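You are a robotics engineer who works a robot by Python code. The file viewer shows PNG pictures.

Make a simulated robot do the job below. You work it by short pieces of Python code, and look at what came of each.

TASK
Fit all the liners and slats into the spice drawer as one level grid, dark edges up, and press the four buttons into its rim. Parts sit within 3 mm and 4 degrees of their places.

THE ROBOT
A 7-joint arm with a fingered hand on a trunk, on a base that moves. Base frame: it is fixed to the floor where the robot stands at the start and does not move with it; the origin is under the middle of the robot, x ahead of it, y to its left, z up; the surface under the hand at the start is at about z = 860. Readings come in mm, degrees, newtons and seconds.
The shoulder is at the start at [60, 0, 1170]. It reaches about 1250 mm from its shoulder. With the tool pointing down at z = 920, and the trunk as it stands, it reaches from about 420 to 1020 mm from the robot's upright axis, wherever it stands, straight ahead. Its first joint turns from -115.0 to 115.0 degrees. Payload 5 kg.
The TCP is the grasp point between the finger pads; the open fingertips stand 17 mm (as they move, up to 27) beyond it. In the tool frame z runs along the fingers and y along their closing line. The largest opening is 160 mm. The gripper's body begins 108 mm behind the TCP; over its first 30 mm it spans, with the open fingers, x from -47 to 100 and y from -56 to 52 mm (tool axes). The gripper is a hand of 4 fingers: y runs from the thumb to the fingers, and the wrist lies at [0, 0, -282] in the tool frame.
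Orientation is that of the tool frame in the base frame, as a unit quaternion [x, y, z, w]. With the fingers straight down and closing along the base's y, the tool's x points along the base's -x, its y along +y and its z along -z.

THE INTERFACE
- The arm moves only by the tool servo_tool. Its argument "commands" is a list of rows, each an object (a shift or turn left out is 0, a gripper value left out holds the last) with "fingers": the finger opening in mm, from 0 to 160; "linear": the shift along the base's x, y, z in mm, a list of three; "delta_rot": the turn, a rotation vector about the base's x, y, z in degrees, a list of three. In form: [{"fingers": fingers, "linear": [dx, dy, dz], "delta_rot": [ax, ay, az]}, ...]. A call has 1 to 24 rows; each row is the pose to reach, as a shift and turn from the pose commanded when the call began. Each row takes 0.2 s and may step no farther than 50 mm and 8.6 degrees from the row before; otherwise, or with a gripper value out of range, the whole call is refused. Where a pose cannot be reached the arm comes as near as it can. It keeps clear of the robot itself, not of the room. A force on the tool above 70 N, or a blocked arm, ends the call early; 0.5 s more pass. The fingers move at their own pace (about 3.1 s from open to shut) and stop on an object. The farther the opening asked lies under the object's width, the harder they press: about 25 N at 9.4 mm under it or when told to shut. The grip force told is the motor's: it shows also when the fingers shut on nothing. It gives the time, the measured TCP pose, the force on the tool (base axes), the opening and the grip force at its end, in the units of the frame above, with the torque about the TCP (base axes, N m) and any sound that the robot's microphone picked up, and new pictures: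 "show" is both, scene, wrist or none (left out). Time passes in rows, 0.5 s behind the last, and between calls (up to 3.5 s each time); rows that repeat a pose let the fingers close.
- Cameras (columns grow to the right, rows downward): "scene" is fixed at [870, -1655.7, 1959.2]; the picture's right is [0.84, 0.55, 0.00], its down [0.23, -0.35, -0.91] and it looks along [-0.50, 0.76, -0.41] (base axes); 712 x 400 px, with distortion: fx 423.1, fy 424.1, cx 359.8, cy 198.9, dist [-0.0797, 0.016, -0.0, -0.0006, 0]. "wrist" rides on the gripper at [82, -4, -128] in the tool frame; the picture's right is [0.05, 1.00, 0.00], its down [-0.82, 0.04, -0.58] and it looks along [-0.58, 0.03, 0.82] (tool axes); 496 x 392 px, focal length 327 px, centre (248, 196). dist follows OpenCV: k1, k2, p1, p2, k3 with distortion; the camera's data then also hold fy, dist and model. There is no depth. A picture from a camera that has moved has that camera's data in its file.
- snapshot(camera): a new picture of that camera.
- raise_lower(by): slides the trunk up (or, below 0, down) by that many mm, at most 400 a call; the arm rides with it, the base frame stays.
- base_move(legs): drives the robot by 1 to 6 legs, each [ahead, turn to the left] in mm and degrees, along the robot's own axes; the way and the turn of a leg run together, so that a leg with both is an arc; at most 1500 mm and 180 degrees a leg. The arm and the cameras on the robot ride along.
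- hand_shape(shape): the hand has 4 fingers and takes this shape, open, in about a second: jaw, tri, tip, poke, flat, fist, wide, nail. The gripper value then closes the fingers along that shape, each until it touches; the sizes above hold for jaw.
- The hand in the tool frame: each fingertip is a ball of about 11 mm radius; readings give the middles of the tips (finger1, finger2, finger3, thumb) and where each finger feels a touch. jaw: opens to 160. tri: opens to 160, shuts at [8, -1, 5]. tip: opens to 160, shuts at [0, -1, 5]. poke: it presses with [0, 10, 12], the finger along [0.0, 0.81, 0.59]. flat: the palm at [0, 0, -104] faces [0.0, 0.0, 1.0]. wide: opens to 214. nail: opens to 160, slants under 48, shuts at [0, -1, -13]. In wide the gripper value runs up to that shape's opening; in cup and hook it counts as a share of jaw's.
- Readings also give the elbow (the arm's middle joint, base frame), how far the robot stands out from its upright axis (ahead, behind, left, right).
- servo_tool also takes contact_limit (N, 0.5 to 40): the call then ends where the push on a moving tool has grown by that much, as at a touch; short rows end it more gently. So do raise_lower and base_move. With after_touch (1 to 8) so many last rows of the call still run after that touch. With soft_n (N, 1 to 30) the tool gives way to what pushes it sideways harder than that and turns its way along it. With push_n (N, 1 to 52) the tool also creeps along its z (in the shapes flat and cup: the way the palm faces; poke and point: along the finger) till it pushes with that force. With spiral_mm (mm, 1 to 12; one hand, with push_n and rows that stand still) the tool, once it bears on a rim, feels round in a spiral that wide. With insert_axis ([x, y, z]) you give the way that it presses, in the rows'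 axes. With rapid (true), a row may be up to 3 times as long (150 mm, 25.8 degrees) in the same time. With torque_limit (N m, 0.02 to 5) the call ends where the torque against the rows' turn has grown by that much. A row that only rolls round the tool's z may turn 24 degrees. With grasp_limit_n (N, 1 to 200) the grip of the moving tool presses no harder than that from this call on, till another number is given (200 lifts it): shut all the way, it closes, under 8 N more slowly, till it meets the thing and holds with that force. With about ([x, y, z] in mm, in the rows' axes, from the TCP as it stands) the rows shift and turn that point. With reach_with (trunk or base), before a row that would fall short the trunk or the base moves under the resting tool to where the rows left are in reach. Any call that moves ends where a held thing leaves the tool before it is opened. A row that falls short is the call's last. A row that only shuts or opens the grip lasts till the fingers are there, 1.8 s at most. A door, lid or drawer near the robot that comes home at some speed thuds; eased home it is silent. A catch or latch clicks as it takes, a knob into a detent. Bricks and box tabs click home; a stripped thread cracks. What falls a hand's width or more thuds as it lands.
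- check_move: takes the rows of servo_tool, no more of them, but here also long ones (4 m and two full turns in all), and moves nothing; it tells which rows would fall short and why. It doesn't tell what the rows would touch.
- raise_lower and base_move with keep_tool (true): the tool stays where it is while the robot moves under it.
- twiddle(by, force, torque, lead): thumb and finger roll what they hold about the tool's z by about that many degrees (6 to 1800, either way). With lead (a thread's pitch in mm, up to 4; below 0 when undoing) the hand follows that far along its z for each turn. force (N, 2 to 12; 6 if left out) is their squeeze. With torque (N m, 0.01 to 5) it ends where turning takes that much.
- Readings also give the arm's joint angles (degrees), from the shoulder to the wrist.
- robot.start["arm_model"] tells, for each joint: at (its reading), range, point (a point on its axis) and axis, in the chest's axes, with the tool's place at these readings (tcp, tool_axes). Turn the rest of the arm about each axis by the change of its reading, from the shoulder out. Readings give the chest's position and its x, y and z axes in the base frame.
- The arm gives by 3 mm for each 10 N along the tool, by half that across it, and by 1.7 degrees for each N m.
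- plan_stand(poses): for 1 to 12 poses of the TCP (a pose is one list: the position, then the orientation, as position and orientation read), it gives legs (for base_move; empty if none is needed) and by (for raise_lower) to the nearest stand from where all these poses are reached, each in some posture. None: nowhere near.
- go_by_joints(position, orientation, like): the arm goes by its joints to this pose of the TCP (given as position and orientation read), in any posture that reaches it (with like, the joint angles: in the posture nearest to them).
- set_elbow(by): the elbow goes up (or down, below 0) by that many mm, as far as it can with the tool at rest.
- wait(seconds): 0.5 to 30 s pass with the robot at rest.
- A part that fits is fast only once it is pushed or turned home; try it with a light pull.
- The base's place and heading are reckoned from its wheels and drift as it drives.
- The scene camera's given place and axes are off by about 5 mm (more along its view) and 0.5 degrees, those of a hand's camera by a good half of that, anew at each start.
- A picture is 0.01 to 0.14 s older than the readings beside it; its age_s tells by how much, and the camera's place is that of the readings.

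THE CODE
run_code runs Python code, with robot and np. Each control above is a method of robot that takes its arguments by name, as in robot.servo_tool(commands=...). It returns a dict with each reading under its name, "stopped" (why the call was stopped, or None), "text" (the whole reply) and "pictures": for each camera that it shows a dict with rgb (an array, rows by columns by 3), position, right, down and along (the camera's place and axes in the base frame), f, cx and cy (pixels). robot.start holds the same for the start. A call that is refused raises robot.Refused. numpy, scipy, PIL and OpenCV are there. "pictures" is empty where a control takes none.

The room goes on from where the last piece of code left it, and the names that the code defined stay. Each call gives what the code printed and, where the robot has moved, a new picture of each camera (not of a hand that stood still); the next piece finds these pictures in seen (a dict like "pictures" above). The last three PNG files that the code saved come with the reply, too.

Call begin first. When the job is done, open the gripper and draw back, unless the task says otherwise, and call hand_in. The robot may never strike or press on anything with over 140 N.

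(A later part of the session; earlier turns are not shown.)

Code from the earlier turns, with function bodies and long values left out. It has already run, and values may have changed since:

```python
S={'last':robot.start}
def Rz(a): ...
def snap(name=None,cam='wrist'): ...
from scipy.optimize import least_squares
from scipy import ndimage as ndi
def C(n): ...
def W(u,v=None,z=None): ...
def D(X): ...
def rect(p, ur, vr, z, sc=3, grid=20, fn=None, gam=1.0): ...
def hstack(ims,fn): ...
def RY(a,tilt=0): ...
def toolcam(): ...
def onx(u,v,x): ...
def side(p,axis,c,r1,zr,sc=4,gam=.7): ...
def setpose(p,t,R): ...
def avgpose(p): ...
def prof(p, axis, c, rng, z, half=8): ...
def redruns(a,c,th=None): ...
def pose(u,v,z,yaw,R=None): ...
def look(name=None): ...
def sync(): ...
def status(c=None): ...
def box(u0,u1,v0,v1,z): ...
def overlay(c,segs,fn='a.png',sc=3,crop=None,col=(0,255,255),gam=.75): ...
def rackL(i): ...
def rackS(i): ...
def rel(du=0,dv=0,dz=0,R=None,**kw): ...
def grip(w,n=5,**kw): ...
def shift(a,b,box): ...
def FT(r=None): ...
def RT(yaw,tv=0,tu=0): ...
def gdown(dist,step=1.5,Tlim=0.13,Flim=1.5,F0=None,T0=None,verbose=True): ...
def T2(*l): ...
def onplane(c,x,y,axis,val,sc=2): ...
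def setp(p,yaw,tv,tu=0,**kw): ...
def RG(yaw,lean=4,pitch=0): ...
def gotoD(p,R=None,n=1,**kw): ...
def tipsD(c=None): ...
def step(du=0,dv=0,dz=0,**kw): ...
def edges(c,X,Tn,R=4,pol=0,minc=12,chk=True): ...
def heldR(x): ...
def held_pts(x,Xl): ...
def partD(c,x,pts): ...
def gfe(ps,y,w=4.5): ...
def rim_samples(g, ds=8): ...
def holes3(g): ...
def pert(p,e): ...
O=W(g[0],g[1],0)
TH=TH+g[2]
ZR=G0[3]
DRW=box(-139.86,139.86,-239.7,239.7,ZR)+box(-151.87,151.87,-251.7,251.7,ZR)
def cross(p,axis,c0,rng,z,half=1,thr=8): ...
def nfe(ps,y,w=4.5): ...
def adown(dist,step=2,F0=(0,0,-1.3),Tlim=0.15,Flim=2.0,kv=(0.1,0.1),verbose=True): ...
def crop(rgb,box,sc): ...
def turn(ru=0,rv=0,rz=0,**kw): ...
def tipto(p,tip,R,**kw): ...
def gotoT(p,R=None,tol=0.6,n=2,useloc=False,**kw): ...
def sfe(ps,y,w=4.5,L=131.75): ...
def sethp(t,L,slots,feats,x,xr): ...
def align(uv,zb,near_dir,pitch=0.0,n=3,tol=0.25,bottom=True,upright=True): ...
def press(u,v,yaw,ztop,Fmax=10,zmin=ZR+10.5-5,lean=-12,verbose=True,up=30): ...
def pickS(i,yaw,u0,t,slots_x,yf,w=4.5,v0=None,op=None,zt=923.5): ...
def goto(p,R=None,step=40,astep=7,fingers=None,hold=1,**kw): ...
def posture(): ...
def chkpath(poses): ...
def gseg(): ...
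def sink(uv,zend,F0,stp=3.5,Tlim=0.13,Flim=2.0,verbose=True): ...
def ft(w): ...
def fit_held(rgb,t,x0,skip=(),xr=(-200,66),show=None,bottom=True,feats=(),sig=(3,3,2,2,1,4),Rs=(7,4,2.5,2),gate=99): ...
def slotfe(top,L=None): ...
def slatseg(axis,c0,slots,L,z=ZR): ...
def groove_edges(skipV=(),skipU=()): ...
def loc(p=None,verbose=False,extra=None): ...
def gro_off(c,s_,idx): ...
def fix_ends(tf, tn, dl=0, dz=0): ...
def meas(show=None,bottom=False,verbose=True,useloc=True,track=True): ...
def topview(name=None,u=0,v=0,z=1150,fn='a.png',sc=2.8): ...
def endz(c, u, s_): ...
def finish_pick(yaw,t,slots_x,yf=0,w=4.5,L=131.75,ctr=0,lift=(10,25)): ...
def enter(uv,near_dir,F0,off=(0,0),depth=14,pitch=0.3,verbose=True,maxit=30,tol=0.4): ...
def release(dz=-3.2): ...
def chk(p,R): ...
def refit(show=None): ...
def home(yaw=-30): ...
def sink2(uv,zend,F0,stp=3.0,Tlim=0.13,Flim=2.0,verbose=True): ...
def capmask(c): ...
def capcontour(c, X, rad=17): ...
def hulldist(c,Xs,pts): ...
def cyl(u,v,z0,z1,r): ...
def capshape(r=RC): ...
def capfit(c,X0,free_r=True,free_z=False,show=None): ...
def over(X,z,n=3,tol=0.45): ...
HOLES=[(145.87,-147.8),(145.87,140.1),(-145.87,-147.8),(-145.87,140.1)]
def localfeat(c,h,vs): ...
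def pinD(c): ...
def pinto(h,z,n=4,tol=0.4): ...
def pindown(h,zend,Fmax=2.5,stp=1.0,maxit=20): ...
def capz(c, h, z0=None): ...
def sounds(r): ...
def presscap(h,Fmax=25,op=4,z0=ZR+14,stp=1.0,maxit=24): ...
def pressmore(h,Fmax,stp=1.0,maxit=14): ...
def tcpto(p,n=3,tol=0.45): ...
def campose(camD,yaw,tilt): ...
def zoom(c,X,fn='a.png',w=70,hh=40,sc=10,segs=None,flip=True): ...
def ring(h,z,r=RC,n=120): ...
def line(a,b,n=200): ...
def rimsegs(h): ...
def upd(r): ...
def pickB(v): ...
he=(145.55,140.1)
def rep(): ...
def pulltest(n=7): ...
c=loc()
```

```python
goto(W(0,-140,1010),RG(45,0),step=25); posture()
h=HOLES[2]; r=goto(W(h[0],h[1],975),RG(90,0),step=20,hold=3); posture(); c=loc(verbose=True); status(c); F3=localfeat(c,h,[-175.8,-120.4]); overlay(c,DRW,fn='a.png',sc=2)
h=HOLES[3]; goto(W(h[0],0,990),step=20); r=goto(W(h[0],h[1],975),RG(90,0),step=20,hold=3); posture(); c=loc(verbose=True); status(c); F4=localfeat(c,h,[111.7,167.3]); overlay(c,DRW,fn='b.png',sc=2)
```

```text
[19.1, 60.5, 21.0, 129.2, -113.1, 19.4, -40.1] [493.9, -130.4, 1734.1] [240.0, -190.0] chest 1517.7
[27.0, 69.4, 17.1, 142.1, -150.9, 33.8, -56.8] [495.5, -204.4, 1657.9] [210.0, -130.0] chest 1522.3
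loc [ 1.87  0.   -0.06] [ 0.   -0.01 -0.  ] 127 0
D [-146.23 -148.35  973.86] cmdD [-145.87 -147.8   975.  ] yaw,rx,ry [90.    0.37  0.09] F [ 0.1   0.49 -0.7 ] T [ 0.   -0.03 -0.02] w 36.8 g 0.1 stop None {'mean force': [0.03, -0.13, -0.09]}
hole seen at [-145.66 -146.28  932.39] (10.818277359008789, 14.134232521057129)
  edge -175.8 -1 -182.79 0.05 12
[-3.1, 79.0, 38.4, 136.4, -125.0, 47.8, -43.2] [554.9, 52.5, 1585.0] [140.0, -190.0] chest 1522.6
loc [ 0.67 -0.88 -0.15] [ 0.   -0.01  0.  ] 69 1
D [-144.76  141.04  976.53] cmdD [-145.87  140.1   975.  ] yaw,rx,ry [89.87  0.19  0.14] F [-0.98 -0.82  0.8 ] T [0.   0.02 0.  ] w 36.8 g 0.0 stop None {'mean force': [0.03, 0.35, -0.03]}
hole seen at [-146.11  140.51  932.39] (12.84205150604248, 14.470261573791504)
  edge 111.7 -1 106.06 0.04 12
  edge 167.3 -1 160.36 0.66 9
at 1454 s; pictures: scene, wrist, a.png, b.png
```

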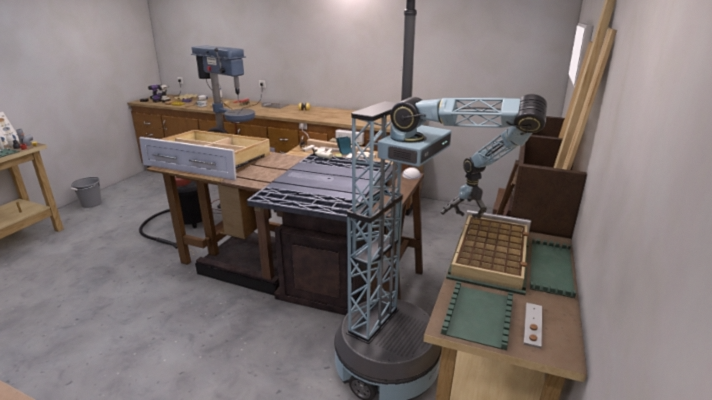

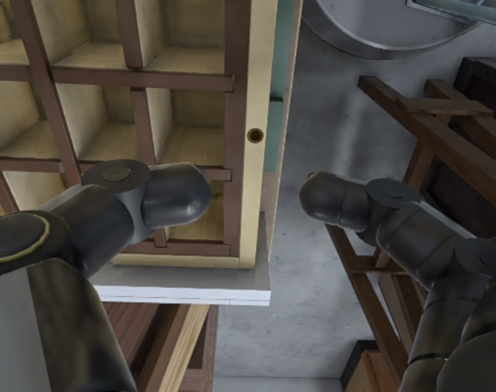

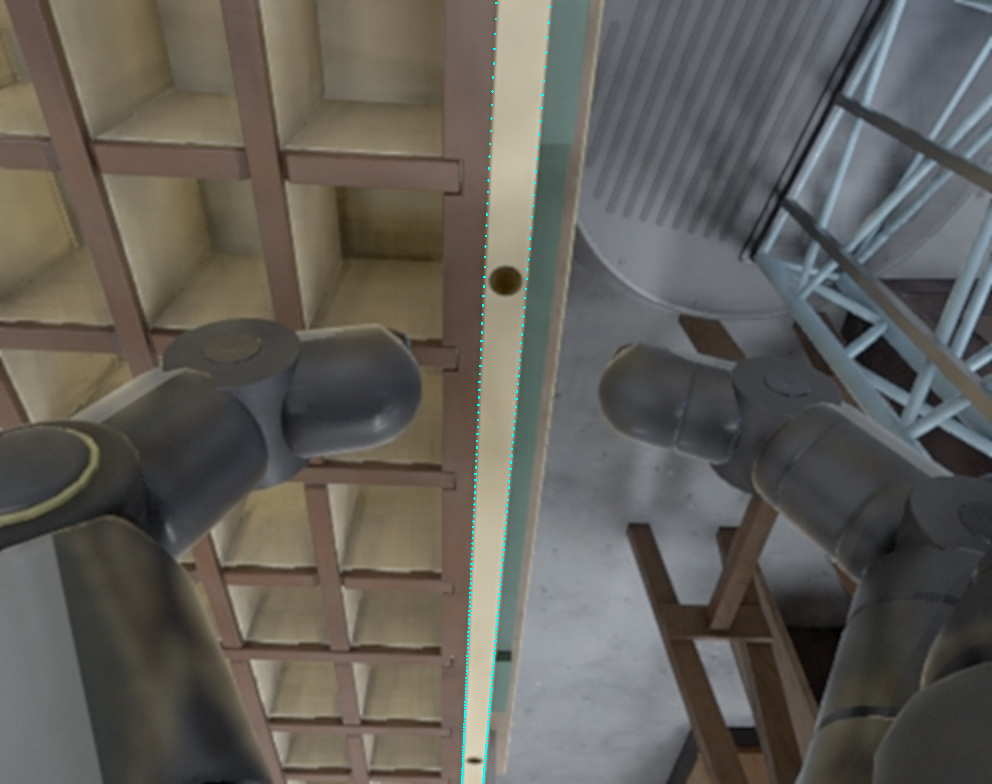

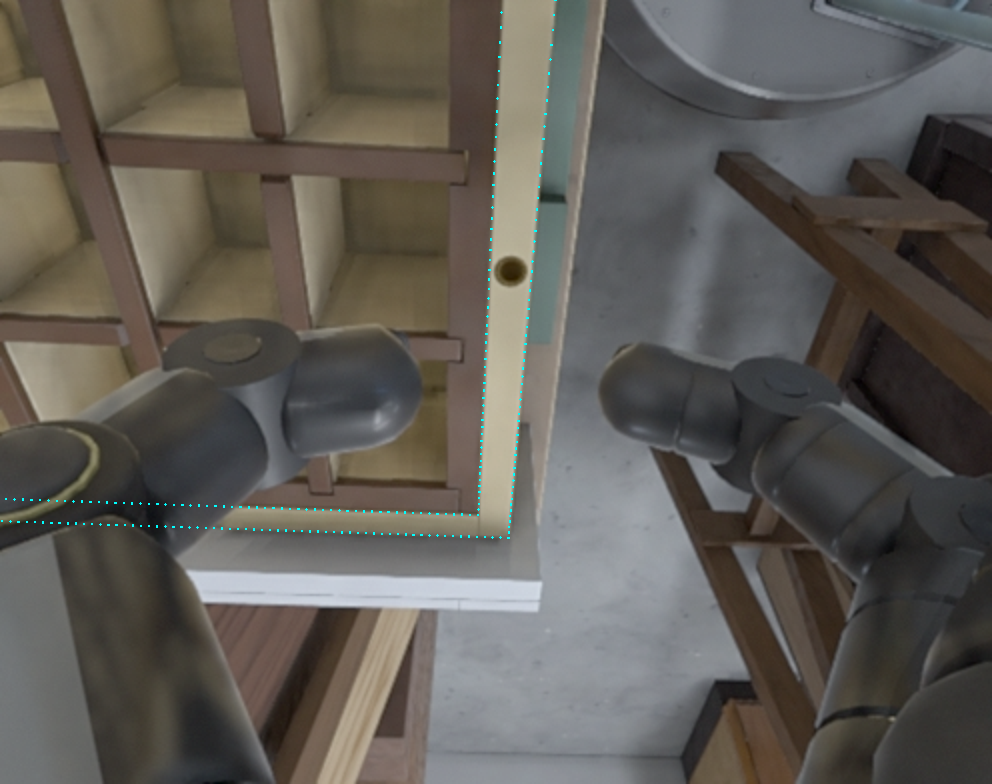

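```python
def holefit(c,h,show=None):
    sc=10; im=np.array(rect(c,(h[0]-8,h[0]+8),(h[1]-8,h[1]+8),ZR,sc=sc,grid=0)).astype(float).mean(2); ctr=np.array([80.,80.])
    g=ndi.gaussian_filter(im,15); k=np.unravel_index(g[50:110,50:110].argmin(),(60,60)); ctr=np.array([k[0]+50.,k[1]+50.])
    for it in range(3):
        pts=[]
        for a in np.linspace(0,2*np.pi,48,endpoint=False):
            rr=np.arange(30,58,0.5) if it else np.arange(25,62,0.5); d=np.array([np.cos(a),np.sin(a)]); pr=ndi.map_coordinates(im,[ctr[0]+rr*d[0],ctr[1]+rr*d[1]],order=1,mode='nearest')
            gr=ndi.gaussian_filter1d(pr,5,order=1); pts.append(ctr+rr[gr.argmax()]*d)
        pts=np.array(pts); s=least_squares(lambda z:np.linalg.norm(pts-z[:2],axis=1)-z[2],[*ctr,45],loss='cauchy',f_scale=1.5); ctr=s.x[:2]
    return np.array([h[0]-8+ctr[0]/sc,h[1]-8+ctr[1]/sc]),round(s.x[2]/sc,2),round(np.median(np.abs(s.fun))/sc,2)
def localfeat(c,h,vs):
    hp,rr,q=holefit(c,h); off=hp-np.array(h); print('hole seen at',hp,rr,q)
    out=[]; s=np.sign(h[0]); us=s*np.arange(90,125,2.); o=np.ones(len(us))
    for v in vs:
        for e in(-1,1):
            X=np.stack([us,(v+4*e)*o,ZR*o],1)
            m,nn,st=edges(c,Rz(TH).apply(X)+O,(Rz(TH).apply([0,e,0]),Rz(TH).apply([1,0,0])),R=3,pol=1,minc=7); k=st>0
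            if k.sum()<8: continue
            pv=np.array([onplane(c,a,b,'z',ZR,sc=1)[1] for a,b in m[k]]); vv=np.median(pv)-off[1]; print('  edge',v,e,round(vv,2),round(pv.std(),2),k.sum())
            if pv.std()<0.3: out.append((np.stack([us,vv*o,ZR*o],1),[0,e,0],[1,0,0],1))
    return out,hp
print(localfeat(c,HOLES[3],[111.7,167.3])[1])
goto(W(-100,0,1000),RG(60,0),step=20); posture(); goto(W(60,-200,1000),RG(0,0),step=20); posture(); goto(W(180,-400,980),RG(-60,0),step=20); posture()
r=goto(W(206.3,-479.5,915),RG(-90,0),fingers=37,hold=3,step=20); posture()
```

```text
hole seen at [-145.71  139.72] 4.74 0.03
  edge 111.7 -1 106.84 0.07 18
  edge 167.3 -1 161.3 0.99 14
[-145.71  139.72]
[18.6, 73.1, 36.0, 140.4, -126.4, 44.0, -32.1] [531.1, -132.4, 1633.6] [150.0, -190.0] chest 1520.4
[37.2, 68.3, 36.0, 120.0, -96.0, 33.3, -26.2] [453.7, -268.8, 1669.2] [200.0, -140.0] chest 1517.3
[44.0, 76.2, 37.8, 90.2, -68.8, 39.7, -11.5] [432.2, -321.4, 1608.3] [280.0, -160.0] chest 1519.1
[42.9, 84.3, 35.0, 73.6, -60.8, 40.9, 3.3] [440.0, -320.6, 1530.8] [240.0, -180.0] chest 1516.4
at 1464 s; pictures: scene, wrist
```

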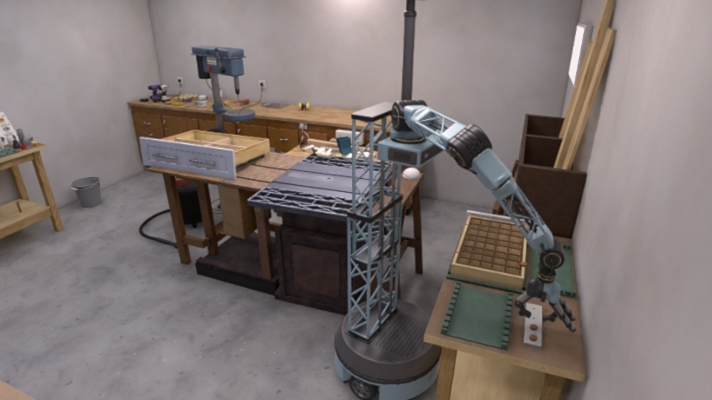

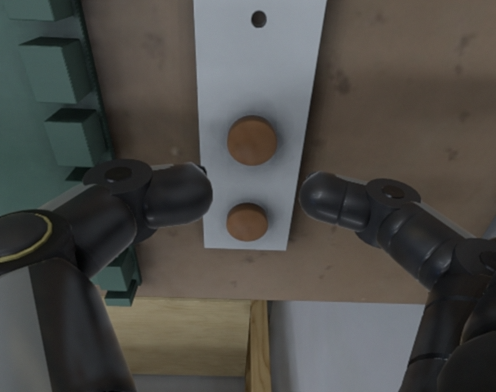

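```python
pickB(-479.7)
```

```text
cap [ 205.7  -480.18   13.44  872.  ] 69 72 tcp [ 206.58 -480.07  915.19] e [ -0.28  -0.1  -25.19]
 cap [ 206.17 -479.05   13.5   872.  ] 68 72 tcp [ 206.12 -478.85  889.46] e [ 0.65 -0.21  0.54]
 cap [ 206.16 -479.02   13.51  872.  ] 67 72 tcp [ 206.12 -478.85  889.46] e [  0.64  -0.18 -13.46]
 cap [ 205.99 -479.35   13.58  872.  ] 65 72 tcp [ 206.47 -477.97  876.87] e [ 0.12 -1.38 -0.87]
 cap [ 206.09 -480.38   13.62  872.  ] 66 72 tcp [ 207.   -479.37  876.35] e [-0.3  -1.01 -0.35]
 cap [ 206.13 -480.35   13.65  872.  ] 68 72 tcp [ 207.46 -480.29  876.27] e [-0.72 -0.06 -0.27]
D [ 207.15 -480.48  870.04] cmdD [ 206.54 -481.46  875.14] yaw,rx,ry [-90.12  -0.31  -0.16] F [0.35 0.75 2.6 ] T [ 0.02 -0.05  0.01] w 37.3 g 0.1 stop None {'mean force': [0.33, 0.23, 0.49], 'touch': [None, [3.6, 23.5, -1.1], None, [-0.3, -31.1, -1.4]]}
(array([ 205.44, -479.51,   13.55,  872.61]), 68, 72)
D [ 206.93 -480.26  869.7 ] cmdD [ 206.54 -481.46  875.14] yaw,rx,ry [-90.21  -0.25  -0.6 ] F [-0.27 -0.35  3.3 ] T [ 0.01 -0.19  0.  ] w 24.7 g 5.1 stop None {'mean force': [-0.97, -0.18, 2.7], 'touch': [[29.6, 102.6, 9.4], [1.3, 13.5, -12.4], [-29.8, 101.4, 10.3], [0.0, -16.5, -9.8]]}
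[[30.2, 102.2, 0.8], [-0.3, 21.6, -11.8], [-29.9, 101.5, 1.1], [0.2, -25.1, -13.9]]
(array([ 206.39, -478.58,   13.45,  873.69]), 55, 72)
-> [ 206.32 -480.62  872.  ] F [-1.02 -0.04 -0.31] T [ 0.03  0.01 -0.01] w 24.5 
    [-0.3   1.9   3.62] (55, 69) 4.8 [None, [1.2, 12.1, -11.8], None, [0.3, -14.6, -13.2]]
-> [ 206.83 -480.62  879.  ] F [0.29 0.15 0.  ] T [ 0.   -0.03  0.01] w 24.4 
    [-0.23  2.53  4.43] (54, 70) 4.7 [None, [0.6, 13.2, -11.5], None, [1.2, -15.1, -12.2]]
-> [ 205.89 -480.74  886.1 ] F [ 0.29  0.09 -0.37] T [-0.01  0.    0.  ] w 24.4 
    [-0.2   2.33  4.22] (58, 70) 5.2 [None, [0.7, 12.8, -11.8], None, [1.1, -15.3, -11.4]]
[[30.3, 100.6, 1.3], [-0.3, 21.6, -11.8], [-30.0, 100.4, 1.4], [0.2, -25.1, -13.9]]
at 1474 s; pictures: scene, wrist, a.png
```

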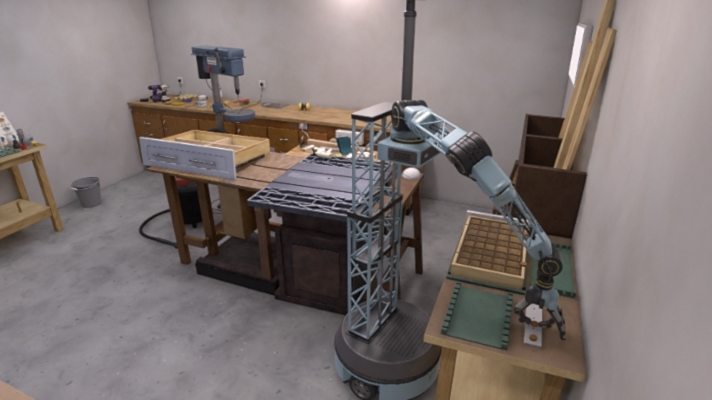

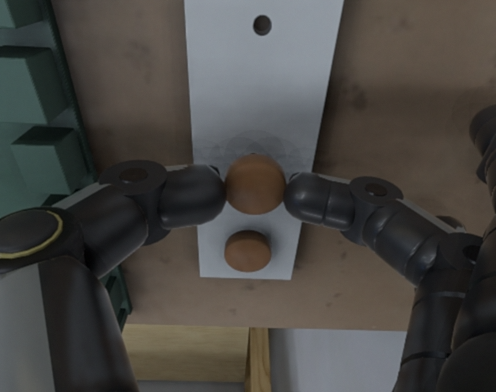

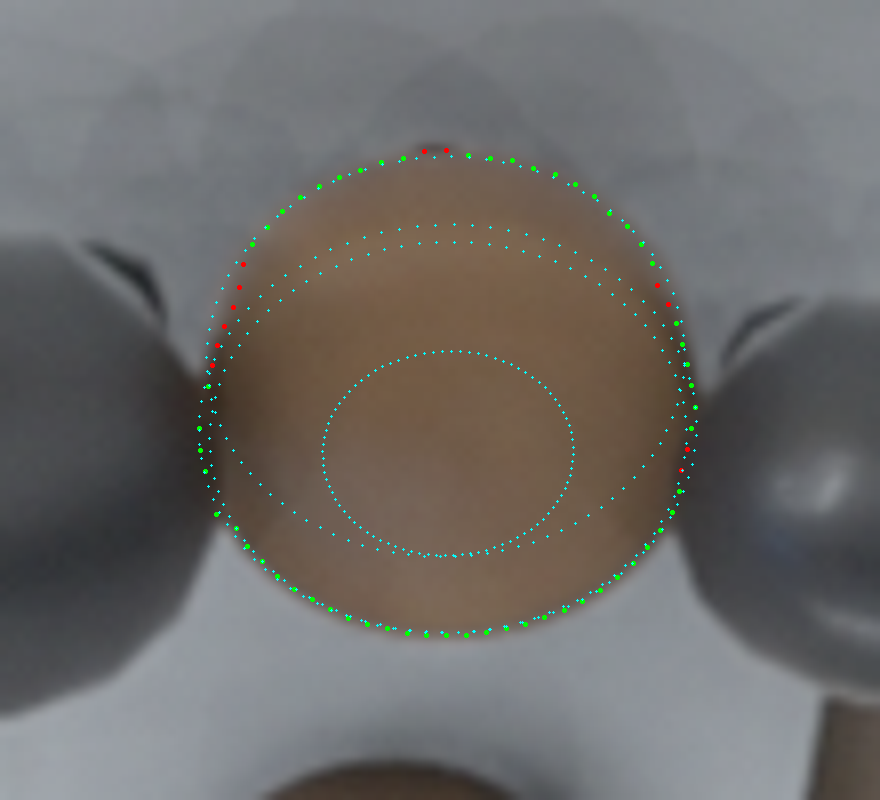

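```python
def pincal():
    c=look(); Xc=D(c['t_']+c['R_'].apply([1,-0.4,-4])); g=capfit(c,Xc,free_z=True); q=c['R_'].inv().apply(W(g[0][[0,1,3]])-c['t_'])
    pin=np.array([q[0]+0.65*(q[2]+4.1)-0.6,q[1],7.5]); print(' cap in tool',q,g[1:],'pin',pin); return pin
rel(0,0,14,step=7); r=grip(15,4,grasp_limit_n=7); pincal(); rel(0,0,90,step=15); EXTRA=[]
goto(W(180,-400,990),RG(-60,0),step=20); goto(W(60,-200,1000),RG(0,0),step=20); goto(W(-100,0,1000),RG(60,0),step=20); posture()
h=HOLES[3]; r=goto(W(h[0],h[1]+1.5,973),RG(90,0),step=20,hold=3); posture(); PIN=pincal()
c=loc(verbose=True); EXTRA,hp=localfeat(c,h,[111.7]); he=(hp[0],h[1]); print(he)
pinto(he,ZR+12,n=1); pinto(he,ZR+3.5,n=3); pincal(); c=loc(verbose=True); overlay(c,DRW,fn='a.png',sc=2); print(tipsD(c))
```

```text
cap in tool [ 3.03  0.11 -4.48] (63, 69) pin [2.19 0.11 7.5 ]
[17.8, 72.5, 35.8, 140.4, -126.0, 43.2, -31.5] [531.9, -124.4, 1632.4] [160.0, -190.0] chest 1514.0
[-3.4, 78.0, 38.1, 136.8, -124.7, 46.9, -42.5] [553.1, 55.1, 1582.1] [150.0, -190.0] chest 1513.1
 cap in tool [ 2.94  0.14 -4.49] (40, 49) pin [2.09 0.14 7.5 ]
loc [ 1.75 -0.18  0.16] [ 0.01 -0.01  0.  ] 53 1
hole seen at [-145.78  139.46] 4.77 0.03
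  edge 111.7 -1 106.84 0.11 18
  edge 111.7 1 115.5 0.05 15
(np.float64(-145.77960272840056), 140.1)
 pin [-144.92  138.57  962.99] e [ -0.86   1.53 -18.6 ] F [-0.3   0.02  0.  ]
 pin [-145.64  140.42  945.49] e [-0.14 -0.32 -1.1 ] F [ 0.28 -0.19 -0.56]
 pin [-145.64  140.42  945.49] e [-0.14 -0.32 -9.6 ] F [ 0.28 -0.19 -0.56]
 pin [-147.14  141.91  935.83] e [ 1.36 -1.81  0.06] F [ 0.26  0.04 -0.44]
 pin [-145.02  140.96  935.62] e [-0.76 -0.86  0.27] F [-0.42 -0.61  0.12]
 pin [-145.73  140.43  937.16] e [-0.05 -0.33 -1.27] F [-0.17  0.1   0.15]
 cap in tool [ 2.54  0.26 -4.06] (33, 44) pin [1.96 0.26 7.5 ]
loc [ 1.47  0.32 -0.42] [-0.01 -0.   -0.  ] 97 0
[[-255.87  113.63  947.88]
 [-168.06  142.43  956.9 ]
 [-254.44  173.51  949.54]
 [-120.36  142.01  958.42]]
at 1492 s; pictures: scene, wrist, a.png
```

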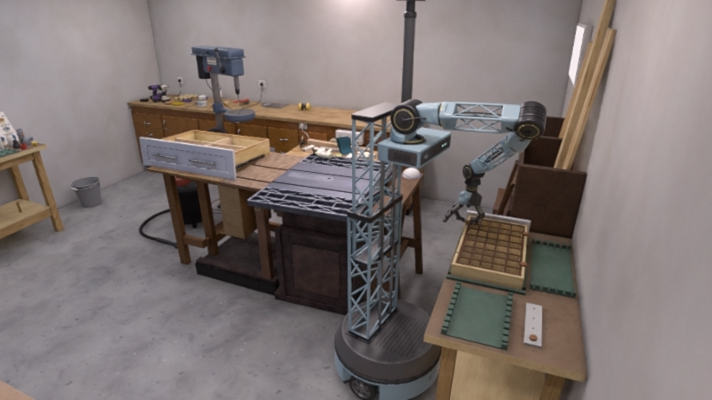

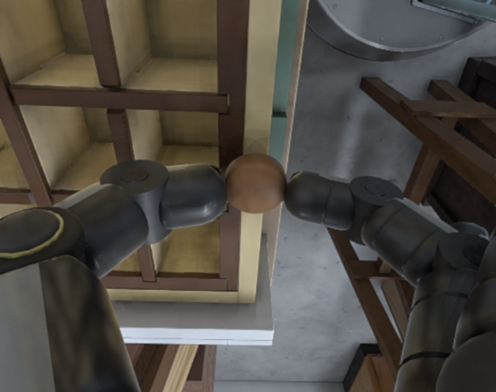

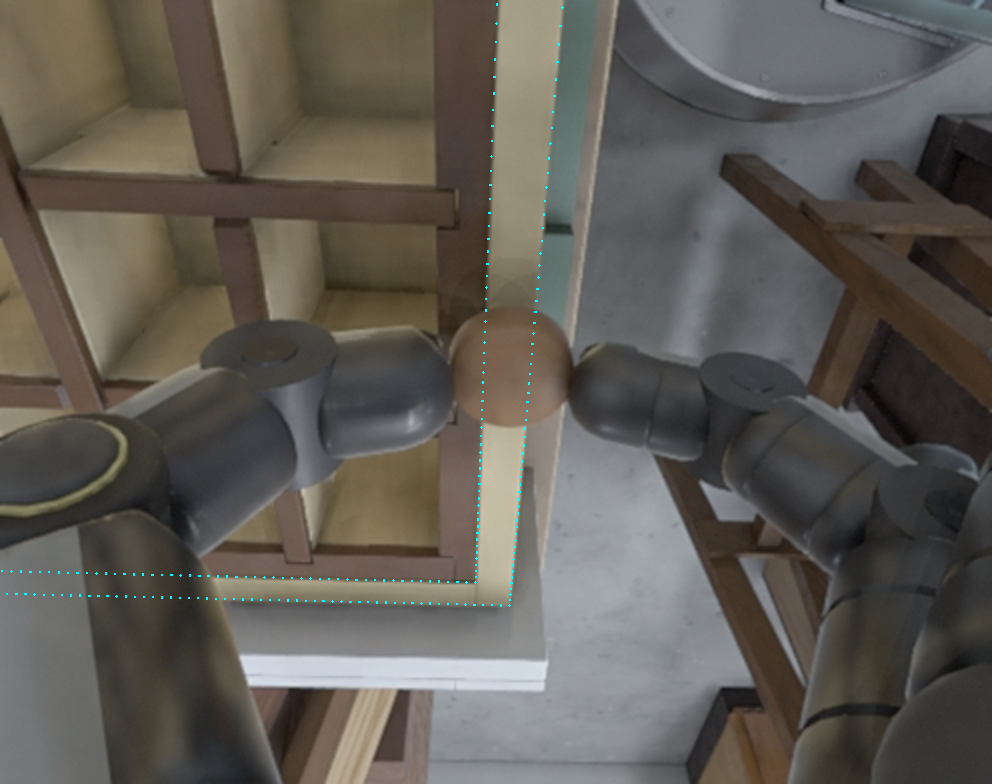

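```python
PIN=np.array([2.0,0.2,7.5])
p,F=pindown(he,ZR-8.3,Fmax=1.8,maxit=22); rep(); print(S['last'].get('touch'))
```

```text
pin [-145.79  140.52  937.16] e [ 0.01 -0.42] F [0. 0. 0.] w 23.4
 pin [-147.11  140.22  934.63] e [ 1.33 -0.12] F [ 0.21 -0.01 -0.51] w 23.4
 pin [-145.17  139.49  933.77] e [-0.61  0.61] F [-0.14  0.05 -0.11] w 23.4
 pin [-145.19  140.03  933.19] e [-0.59  0.07] F [ 0.41  0.09 -0.3 ] w 23.4
 pin [-145.29  140.18  932.1 ] e [-0.49 -0.08] F [-0.39  0.11 -0.19] w 23.5
 pin [-145.27  140.15  932.1 ] e [-0.51 -0.05] F [-0.34 -0.24  0.19] w 23.5
 pin [-147.93  140.17  930.74] e [ 2.15 -0.07] F [-0.52 -0.37  0.51] w 23.5
 pin [-145.2   139.91  928.81] e [-0.58  0.19] F [-0.79  0.02 -0.01] w 23.5
 pin [-147.77  139.92  927.69] e [1.99 0.18] F [-0.39  0.33 -0.14] w 23.5
 pin [-145.27  140.03  926.4 ] e [-0.51  0.07] F [-0.68 -0.27  0.07] w 23.5
 pin [-145.28  140.06  926.41] e [-0.5   0.04] F [-0.58  0.29 -0.18] w 23.5
 pin [-146.24  140.64  924.37] e [ 0.46 -0.54] F [ 0.26 -0.45  0.14] w 23.7
     tcp [-145.98  142.61  931.88] cap [-146.06  140.07  934.99] capz 2.55
[None, [1.2, 13.8, -11.5], None, [1.2, -13.6, -12.5]]
at 1502 s; pictures: scene, wrist
```

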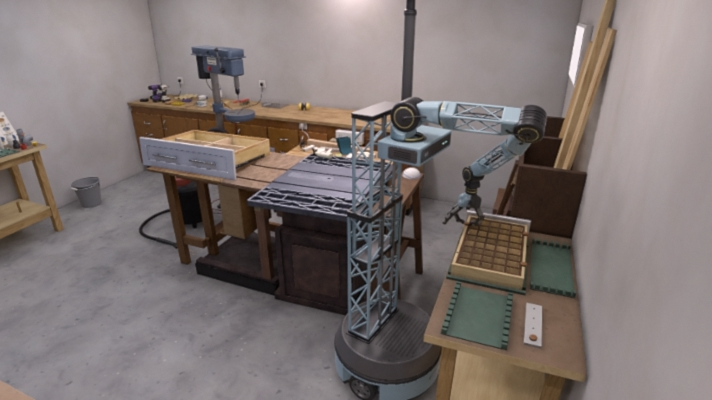

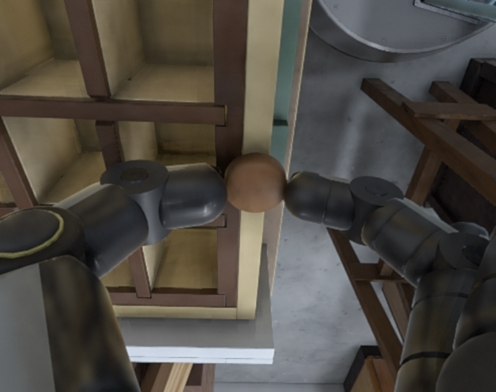

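```python
def snapdown(n=8,Fmax=5):
    heard=False
    for i in range(n):
        F=FT()[0]; sh=np.where(np.abs(F[:2])>0.9,np.clip(0.2*F[:2],-.5,.5),0)
        F,Tq=step(sh[0],sh[1],-0.8,hold=4); heard|=('heard' in S['last']); rep()
        if F[2]>Fmax or (heard and F[2]>3): break
    return heard
hd=snapdown(); print(hd)
if hd: print(pulltest())
```

```text
-> [-147.16  142.19  931.5 ] F [0.19 0.16 0.39] T [ 0.02 -0.    0.01] w 23.8 
     tcp [-145.74  142.27  931.4 ] cap [-145.81  139.87  934.81] capz 2.01
   !! {'heard': 'snap'}
-> [-147.69  141.58  931.7 ] F [-0.14 -1.07  1.91] T [-0.01 -0.03  0.05] w 24.4 
     tcp [-147.61  142.27  930.54] cap [-147.61  139.85  934.34] capz 1.35
-> [-147.99  141.13  931.4 ] F [0.58 2.04 2.82] T [-0.02 -0.01 -0.02] w 24.2 
     tcp [-147.43  141.82  930.33] cap [-147.16  139.83  934.44] capz 1.57
-> [-148.3  141.6  929.8] F [2.03 1.14 5.01] T [-0.02 -0.04  0.02] w 24.4 
     tcp [-146.09  141.84  930.  ] cap [-145.63  139.7   934.7 ] capz 1.72
True
-> [-148.07  141.75  930.3 ] F [0.95 0.05 2.08] T [-0.01  0.   -0.02] w 23.7 
     tcp [-145.84  141.99  930.48] cap [-145.69  139.53  935.  ] capz 1.56
-> [-147.99  141.13  931.4 ] F [ 0.28 -0.24  1.17] T [0.   0.02 0.02] w 23.8 
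     tcp [-148.14  142.1   930.67] cap [-148.16  139.65  934.67] capz 1.45
-> [-146.65  141.17  932.7 ] F [ 0.05 -0.5  -0.82] T [ 0.02 -0.01  0.01] w 23.7 
     tcp [-145.54  141.78  932.01] cap [-145.61  139.19  935.51] capz 1.51
-> [-145.93  141.23  932.6 ] F [-0.52 -0.1  -1.3 ] T [ 0.04 -0.02  0.01] w 23.6 
     tcp [-145.77  142.46  932.05] cap [-145.77  139.22  935.22] capz 1.59
-> [-145.83  141.21  932.6 ] F [-0.68 -0.18 -1.38] T [ 0.01  0.01 -0.01] w 23.6 
     tcp [-145.73  142.44  932.02] cap [-145.73  139.22  935.23] capz 1.4
-> [-147.52  141.95  933.9 ] F [-0.75  0.21 -0.98] T [ 0.01 -0.    0.01] w 24.0 
     tcp [-145.68  142.66  933.71] cap [-145.46  138.5   936.52] capz 1.74
-> [-147.42  141.93  933.9 ] F [-1.32  0.42 -0.22] T [-0.   -0.01 -0.02] w 24.0 
     tcp [-145.65  142.6   933.73] cap [-145.52  138.34  936.75] capz 1.52
False
at 1515 s; pictures: scene, wrist
```

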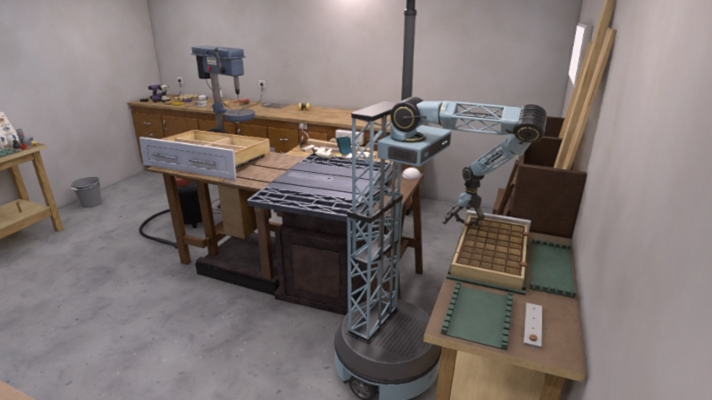

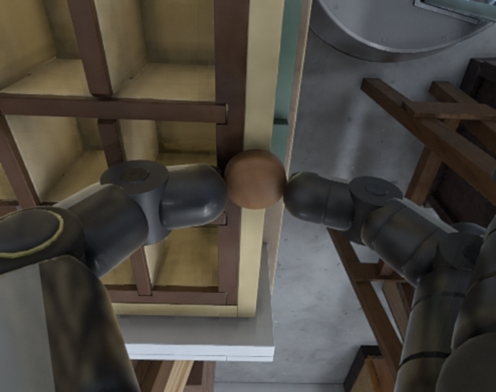

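```python
r=grip(38,6); step(0,0,16,step=7); c=loc(); print(capz(c,he),capfit(c,[he[0],he[1],ZR+2],free_z=True))
log=presscap(he,Fmax=11,z0=ZR+12,stp=1.3); step(0,0,20,step=6); r=grip(37,6); c=loc(); print(capz(c,he),capfit(c,[he[0],he[1],ZR+2],free_z=True))
```

```text
-> [-145.89  141.93  949.9 ] F [-0.07  0.13  0.14] T [-0.03  0.05  0.01] w 37.8 
(np.float64(1.83), array([-0.2, -0. ]), 38) (array([-145.92,  139.68,   13.48,  934.82]), 39, 41)
 t [-146.04  140.35  943.39] F [0.15 0.05 0.21] tipz [-11.8 -14.2] tipy [ 12.1 -15.5] {}
 t [-147.91  139.13  942.17] F [-0.27  0.03 -0.25] tipz [-11.8 -14.2] tipy [ 12.1 -15.5] {}
 t [-148.11  139.34  941.77] F [0.57 0.04 2.99] tipz [-11.8 -14.2] tipy [ 12.1 -15.5] {}
 t [-147.92  139.41  941.8 ] F [-0.07 -0.82  6.01] tipz [-11.8 -13.9] tipy [ 12.1 -14. ] {}
 t [-146.21  139.6   941.3 ] F [-1.74 -1.54  8.58] tipz [-11.8 -14.2] tipy [ 12.1 -15.3] {}
 t [-146.04  139.58  941.37] F [-1.77 -2.18 12.39] tipz [-12.3 -13.7] tipy [ 12.6 -13.9] {}
-> [-147.34  139.77  957.5 ] F [-0.44  0.21  0.57] T [-0.01  0.01  0.02] w 3.7 
(np.float64(1.76), array([-0.01, -0.  ]), 8) (array([-148.26,  139.72,   13.51,  934.62]), 34, 38)
at 1532 s; pictures: scene, wrist
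```

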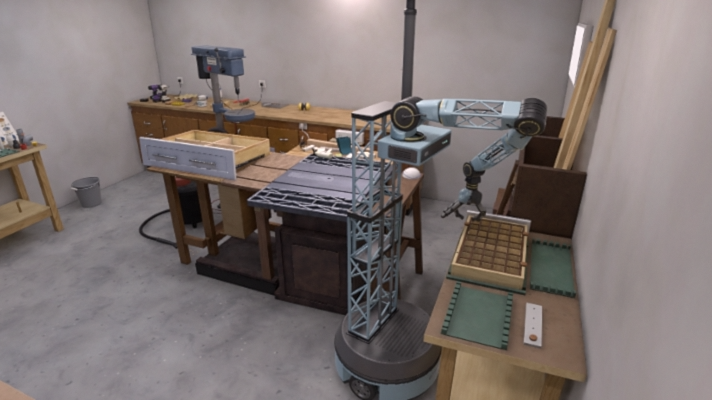

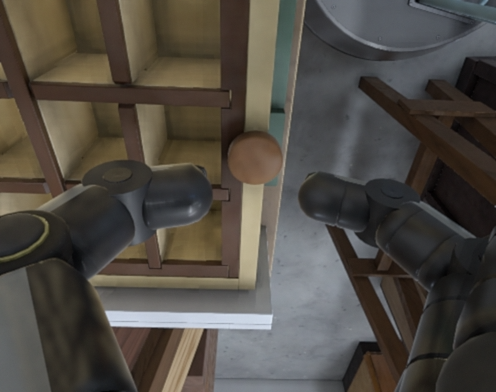

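```python
EXTRA=[]
rel(0,0,40,step=15); goto(W(-100,0,1000),RG(60,0),step=20); goto(W(60,-200,1000),RG(0,0),step=20); goto(W(180,-450,980),RG(-60,0),step=20); posture()
r=goto(W(206.3,-540,915),RG(-90,0),fingers=37,hold=3,step=20); posture()
pickB(-540)
```

```text
[46.0, 77.5, 36.9, 85.3, -64.4, 40.4, -19.8] [421.9, -338.2, 1598.5] [280.0, -150.0] chest 1526.1
[44.4, 86.0, 34.6, 66.3, -55.3, 43.5, -6.4] [433.8, -331.7, 1512.5] [240.0, -170.0] chest 1512.8
 cap [ 205.33 -539.47   13.38  872.  ] 69 72 tcp [ 205.58 -539.76  914.09] e [  0.35   0.3  -24.09]
 cap [ 205.3  -539.7    13.53  872.  ] 68 72 tcp [ 205.78 -540.83  889.22] e [0.11 1.13 0.78]
 cap [ 205.29 -539.71   13.52  872.  ] 67 72 tcp [ 205.78 -540.83  889.22] e [  0.11   1.12 -13.22]
 cap [ 205.63 -541.05   13.61  872.  ] 64 72 tcp [ 204.9  -539.29  876.75] e [ 1.34 -1.76 -0.75]
 cap [ 205.43 -540.43   13.58  872.  ] 68 72 tcp [ 206.81 -540.39  875.1 ] e [-0.78 -0.04  0.9 ]
 cap [ 205.68 -539.39   13.52  872.  ] 67 72 tcp [ 206.03 -540.25  875.47] e [0.25 0.87 0.53]
D [ 206.12 -542.05  869.64] cmdD [ 207.14 -539.84  877.84] yaw,rx,ry [-90.25  -0.17  -0.15] F [ 0.71 -0.04  2.3 ] T [0.02 0.02 0.02] w 35.7 g 0.1 stop None {'mean force': [0.3, -0.17, 0.33], 'touch': [None, [3.2, 21.9, -1.7], None, [-0.3, -31.1, -1.8]]}
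(array([ 204.98, -540.98,   13.57,  872.62]), 68, 72)
D [ 205.68 -541.67  869.59] cmdD [ 207.14 -539.84  877.84] yaw,rx,ry [-90.21  -0.17  -0.12] F [-0.33 -0.65  3.9 ] T [ 0.03 -0.05 -0.03] w 23.5 g 5.7 stop None {'mean force': [-0.22, 0.0, 3.14], 'touch': [[30.1, 104.7, 8.7], [0.9, 13.6, -10.5], None, [1.7, -18.2, -9.8]]}
[[30.0, 105.2, -0.2], [0.4, 20.5, -12.1], [-29.9, 110.8, -3.1], [0.3, -25.9, -13.6]]
(array([ 204.34, -540.04,   13.46,  873.13]), 57, 71)
-> [ 208.13 -540.63  871.8 ] F [ 0.24 -0.05 -0.01] T [-0.01  0.   -0.04] w 23.5 
    [-1.12  1.89  3.39] (52, 67) 2.7 [None, [0.7, 13.4, -12.2], None, [1.2, -14.7, -12.2]]
-> [ 206.89 -541.2   877.5 ] F [-0.08  0.42  0.14] T [-0.02  0.02  0.02] w 23.5 
    [-1.21  2.41  3.96] (55, 68) 3.0 [None, [1.5, 13.2, -11.1], None, [1.0, -14.8, -12.5]]
-> [ 206.62 -540.53  887.  ] F [ 0.01 -0.01  0.02] T [-0.01 -0.03 -0.01] w 23.5 
    [-1.13  1.95  3.17] (46, 54) 2.9 [None, [1.1, 13.3, -12.4], None, [0.9, -15.3, -12.4]]
[[30.6, 109.2, -2.5], [0.4, 20.5, -12.1], [-30.4, 110.2, -4.0], [0.3, -25.9, -13.6]]
at 1553 s; pictures: scene, wrist, a.png
```

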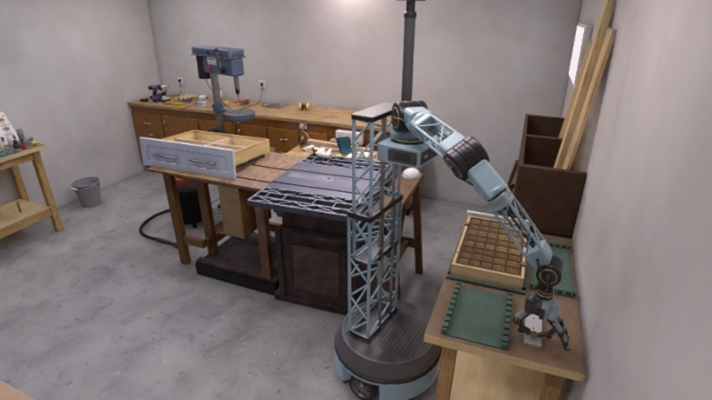

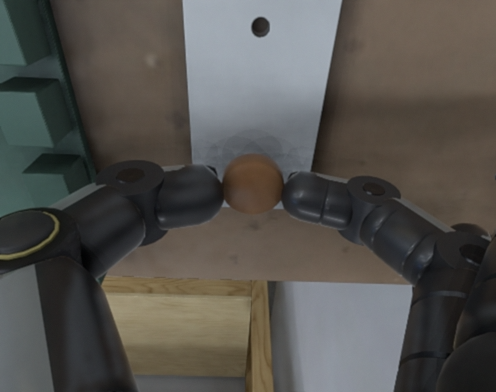

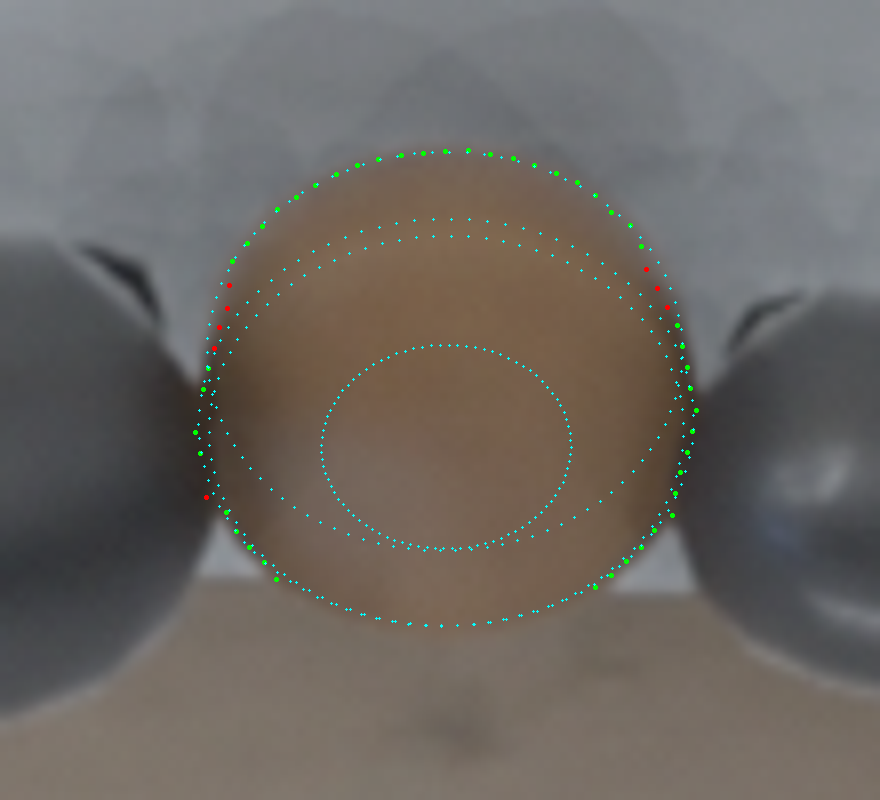

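```python
r=grip(15,5,grasp_limit_n=7); print(r['grip_width'],r['grasp_force']); rel(0,12,14,step=7); pincal(); rel(0,0,90,step=15); EXTRA=[]
_loc0=loc; LB=np.array([1.6,0,0])
def loc(p=None,verbose=False,extra=None):
    if p is None: p=pert(avgpose(snap()),np.concatenate([Rz(TH).apply(LB),np.zeros(3)]))
    return _loc0(p,verbose,extra)
goto(W(180,-400,990),RG(-60,0),step=20); goto(W(60,-200,1000),RG(0,0),step=20); goto(W(-80,-148,1000),RG(60,0),step=20); posture()
h=HOLES[2]; r=goto(W(h[0],h[1]+1.5,973),RG(90,0),step=20,hold=3); posture(); PIN=pincal(); print(S['last']['grasp_force'])
c=loc(verbose=True); EXTRA,hp=localfeat(c,h,[-176.5]); he=(hp[0],h[1]); print(he)
pinto(he,ZR+12,n=1); pinto(he,ZR+3.5,n=3); pincal(); c=loc(verbose=True); overlay(c,DRW,fn='a.png',sc=2); print(tipsD(c))
```

```text
23.5 3.1
 cap in tool [ 2.69 -1.09 -4.32] (54, 60) pin [ 1.95 -1.09  7.5 ]
[30.2, 64.0, 26.0, 138.1, -127.9, 29.8, -47.3] [470.3, -217.7, 1692.9] [250.0, -170.0] chest 1510.2
[28.9, 68.7, 19.6, 142.9, -147.1, 34.6, -60.6] [488.6, -221.7, 1654.3] [210.0, -130.0] chest 1510.2
 cap in tool [ 3.41 -1.1  -4.36] (30, 43) pin [ 2.64 -1.1   7.5 ]
3.2
loc [-0.51  0.    0.03] [-0.    0.    0.04] 109 0
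hole seen at [-145.78 -147.41] 4.73 0.03
  edge -176.5 -1 -181.38 0.06 18
(np.float64(-145.7762629417719), -147.8)
 pin [-142.99 -148.24  965.6 ] e [ -2.79   0.44 -21.21] F [ 0.23  0.03 -0.16]
 pin [-146.82 -147.37  942.6 ] e [ 1.04 -0.43  1.78] F [-0.13 -0.1  -0.01]
 pin [-146.82 -147.37  942.6 ] e [ 1.04 -0.43 -6.72] F [-0.13 -0.1  -0.01]
 pin [-145.6  -146.54  937.26] e [-0.18 -1.26 -1.38] F [-0.13  0.11 -0.19]
 pin [-145.82 -146.54  935.12] e [ 0.05 -1.26  0.77] F [ 0.54 -0.05  0.43]
 pin [-146.15 -147.91  935.86] e [0.37 0.11 0.03] F [-0.02  0.36 -0.2 ]
 cap in tool [ 2.57 -0.87 -3.84] (28, 44) pin [ 2.13 -0.87  7.5 ]
loc [-0.7   0.18  0.17] [-0.    0.    0.02] 124 0
[[-256.3  -175.32  946.05]
 [-168.2  -145.31  956.21]
 [-256.04 -115.32  946.94]
 [-120.59 -144.45  957.42]]
at 1570 s; pictures: scene, wrist, a.png
```

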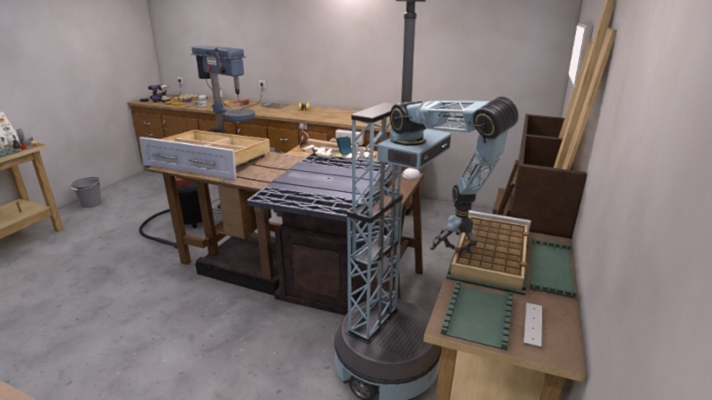

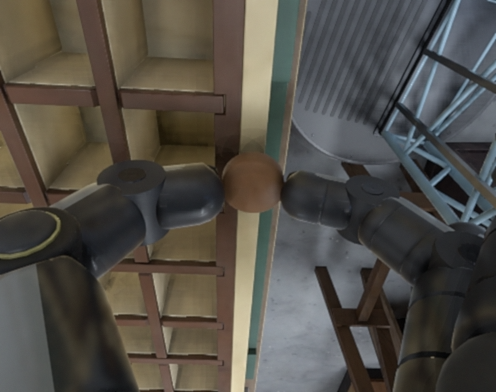

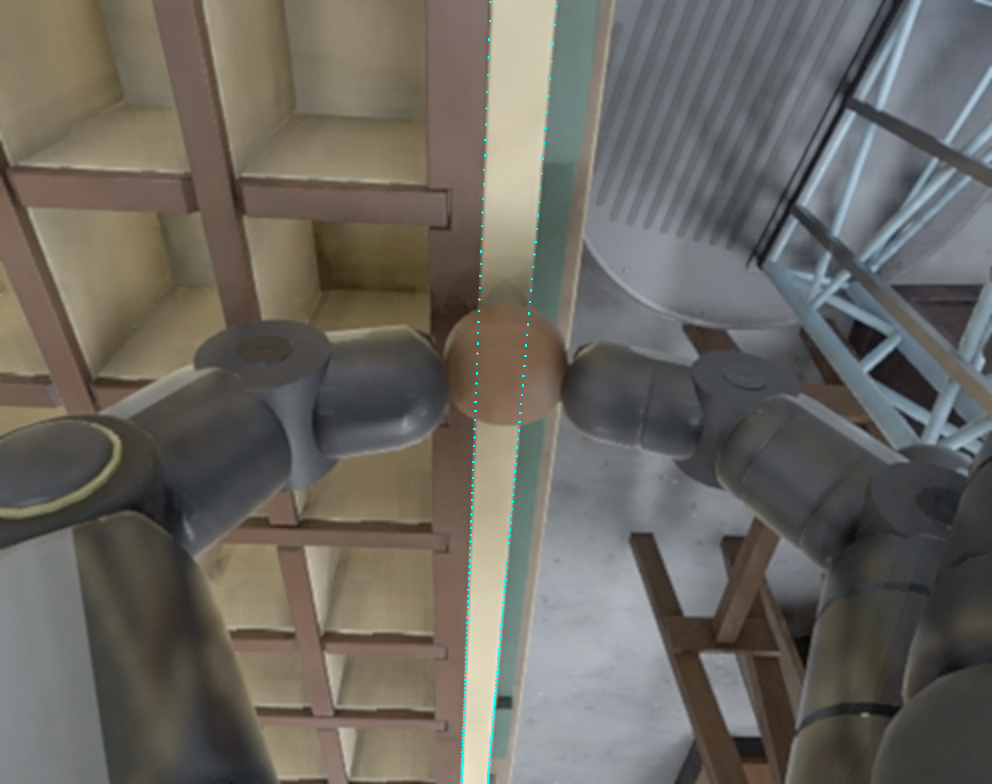

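```python
PIN=np.array([2.25,-1.0,7.5]); LB=np.array([1.1,0,0])
p,F=pindown(he,ZR-8.0,Fmax=1.5,maxit=22); rep()
if p[2]<ZR-6:
    hd=snapdown(); print(hd)
    if hd: print(pulltest(5))
```

```text
pin [-146.27 -147.51  935.84] e [ 0.49 -0.29] F [0. 0. 0.] w 22.1
 pin [-144.83 -148.18  934.58] e [-0.95  0.38] F [-0.18 -0.08 -0.24] w 22.1
 pin [-146.3  -148.28  933.32] e [0.52 0.48] F [ 0.2   0.15 -0.15] w 22.1
 pin [-145.29 -148.07  933.19] e [-0.49  0.27] F [0.04 0.11 0.4 ] w 22.1
 pin [-145.23 -148.12  931.64] e [-0.54  0.32] F [ 0.15 -0.03  0.  ] w 22.1
 pin [-144.97 -148.7   930.01] e [-0.8  0.9] F [-0.19  0.06  0.21] w 22.2
 pin [-145.51 -148.38  929.16] e [-0.27  0.58] F [ 0.01  0.08 -0.13] w 22.4
 pin [-145.77 -147.76  928.61] e [-0.01 -0.04] F [ 0.05 -0.05 -0.26] w 22.4
 pin [-145.82 -147.75  928.61] e [ 0.04 -0.05] F [-0.15 -0.04  0.01] w 22.4
 pin [-145.72 -147.76  927.38] e [-0.05 -0.04] F [-0.23 -0.15  0.11] w 22.4
 pin [-145.84 -147.03  926.37] e [ 0.06 -0.77] F [ 0.65 -0.49  0.37] w 22.4
 pin [-146.44 -147.44  925.27] e [ 0.67 -0.36] F [1.22 0.12 0.01] w 22.7
 pin [-146.21 -147.58  924.47] e [ 0.43 -0.22] F [ 1.27 -0.34  0.35] w 22.7
     tcp [-147.18 -145.36  931.98] cap [-146.03 -148.34  935.57] capz 2.36
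-> [-148.15 -146.18  931.8 ] F [ 0.48 -0.19  2.04] T [-0.01 -0.02 -0.01] w 22.7 
     tcp [-147.08 -145.6   931.9 ] cap [-145.78 -148.5   935.87] capz 2.17
   !! {'heard': 'snap'}
-> [-149.05 -146.62  931.4 ] F [ 0.28 -0.25  2.83] T [-0.02 -0.03  0.01] w 22.4 
     tcp [-147.05 -145.79  931.58] cap [-145.96 -148.35  934.72] capz 1.48
-> [-147.77 -145.85  930.8 ] F [-0.02  0.11  4.68] T [-0.   -0.01  0.01] w 22.9 
     tcp [-146.96 -145.77  931.25] cap [-145.94 -148.    934.03] capz 1.73
True
-> [-147.81 -145.54  931.  ] F [ 0.88 -1.61  4.21] T [ 0.04 -0.05  0.01] w 22.8 
     tcp [-147.02 -145.54  931.39] cap [-145.87 -148.13  934.72] capz 1.75
-> [-147.76 -145.75  931.2 ] F [0.16 0.05 2.34] T [-0.01 -0.03  0.02] w 22.2 
     tcp [-146.92 -145.74  931.63] cap [-145.94 -148.11  934.28] capz 1.76
-> [-148.44 -146.63  931.1 ] F [-1.25  2.16  0.94] T [-0.01 -0.06  0.01] w 22.2 
     tcp [-146.83 -145.81  931.19] cap [-145.86 -148.12  934.26] capz 1.41
-> [-147.99 -147.44  931.6 ] F [-0.61  0.98 -0.8 ] T [-0.03 -0.    0.  ] w 22.1 
     tcp [-146.77 -145.79  932.06] cap [-145.8  -148.65  935.04] capz 1.32
-> [-148.07 -147.32  931.9 ] F [-0.57  0.64 -1.84] T [ 0.   -0.03  0.01] w 21.8 
     tcp [-146.79 -145.69  932.42] cap [-145.93 -149.05  936.1 ] capz 1.32
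True
at 1591 s; pictures: scene, wrist
```

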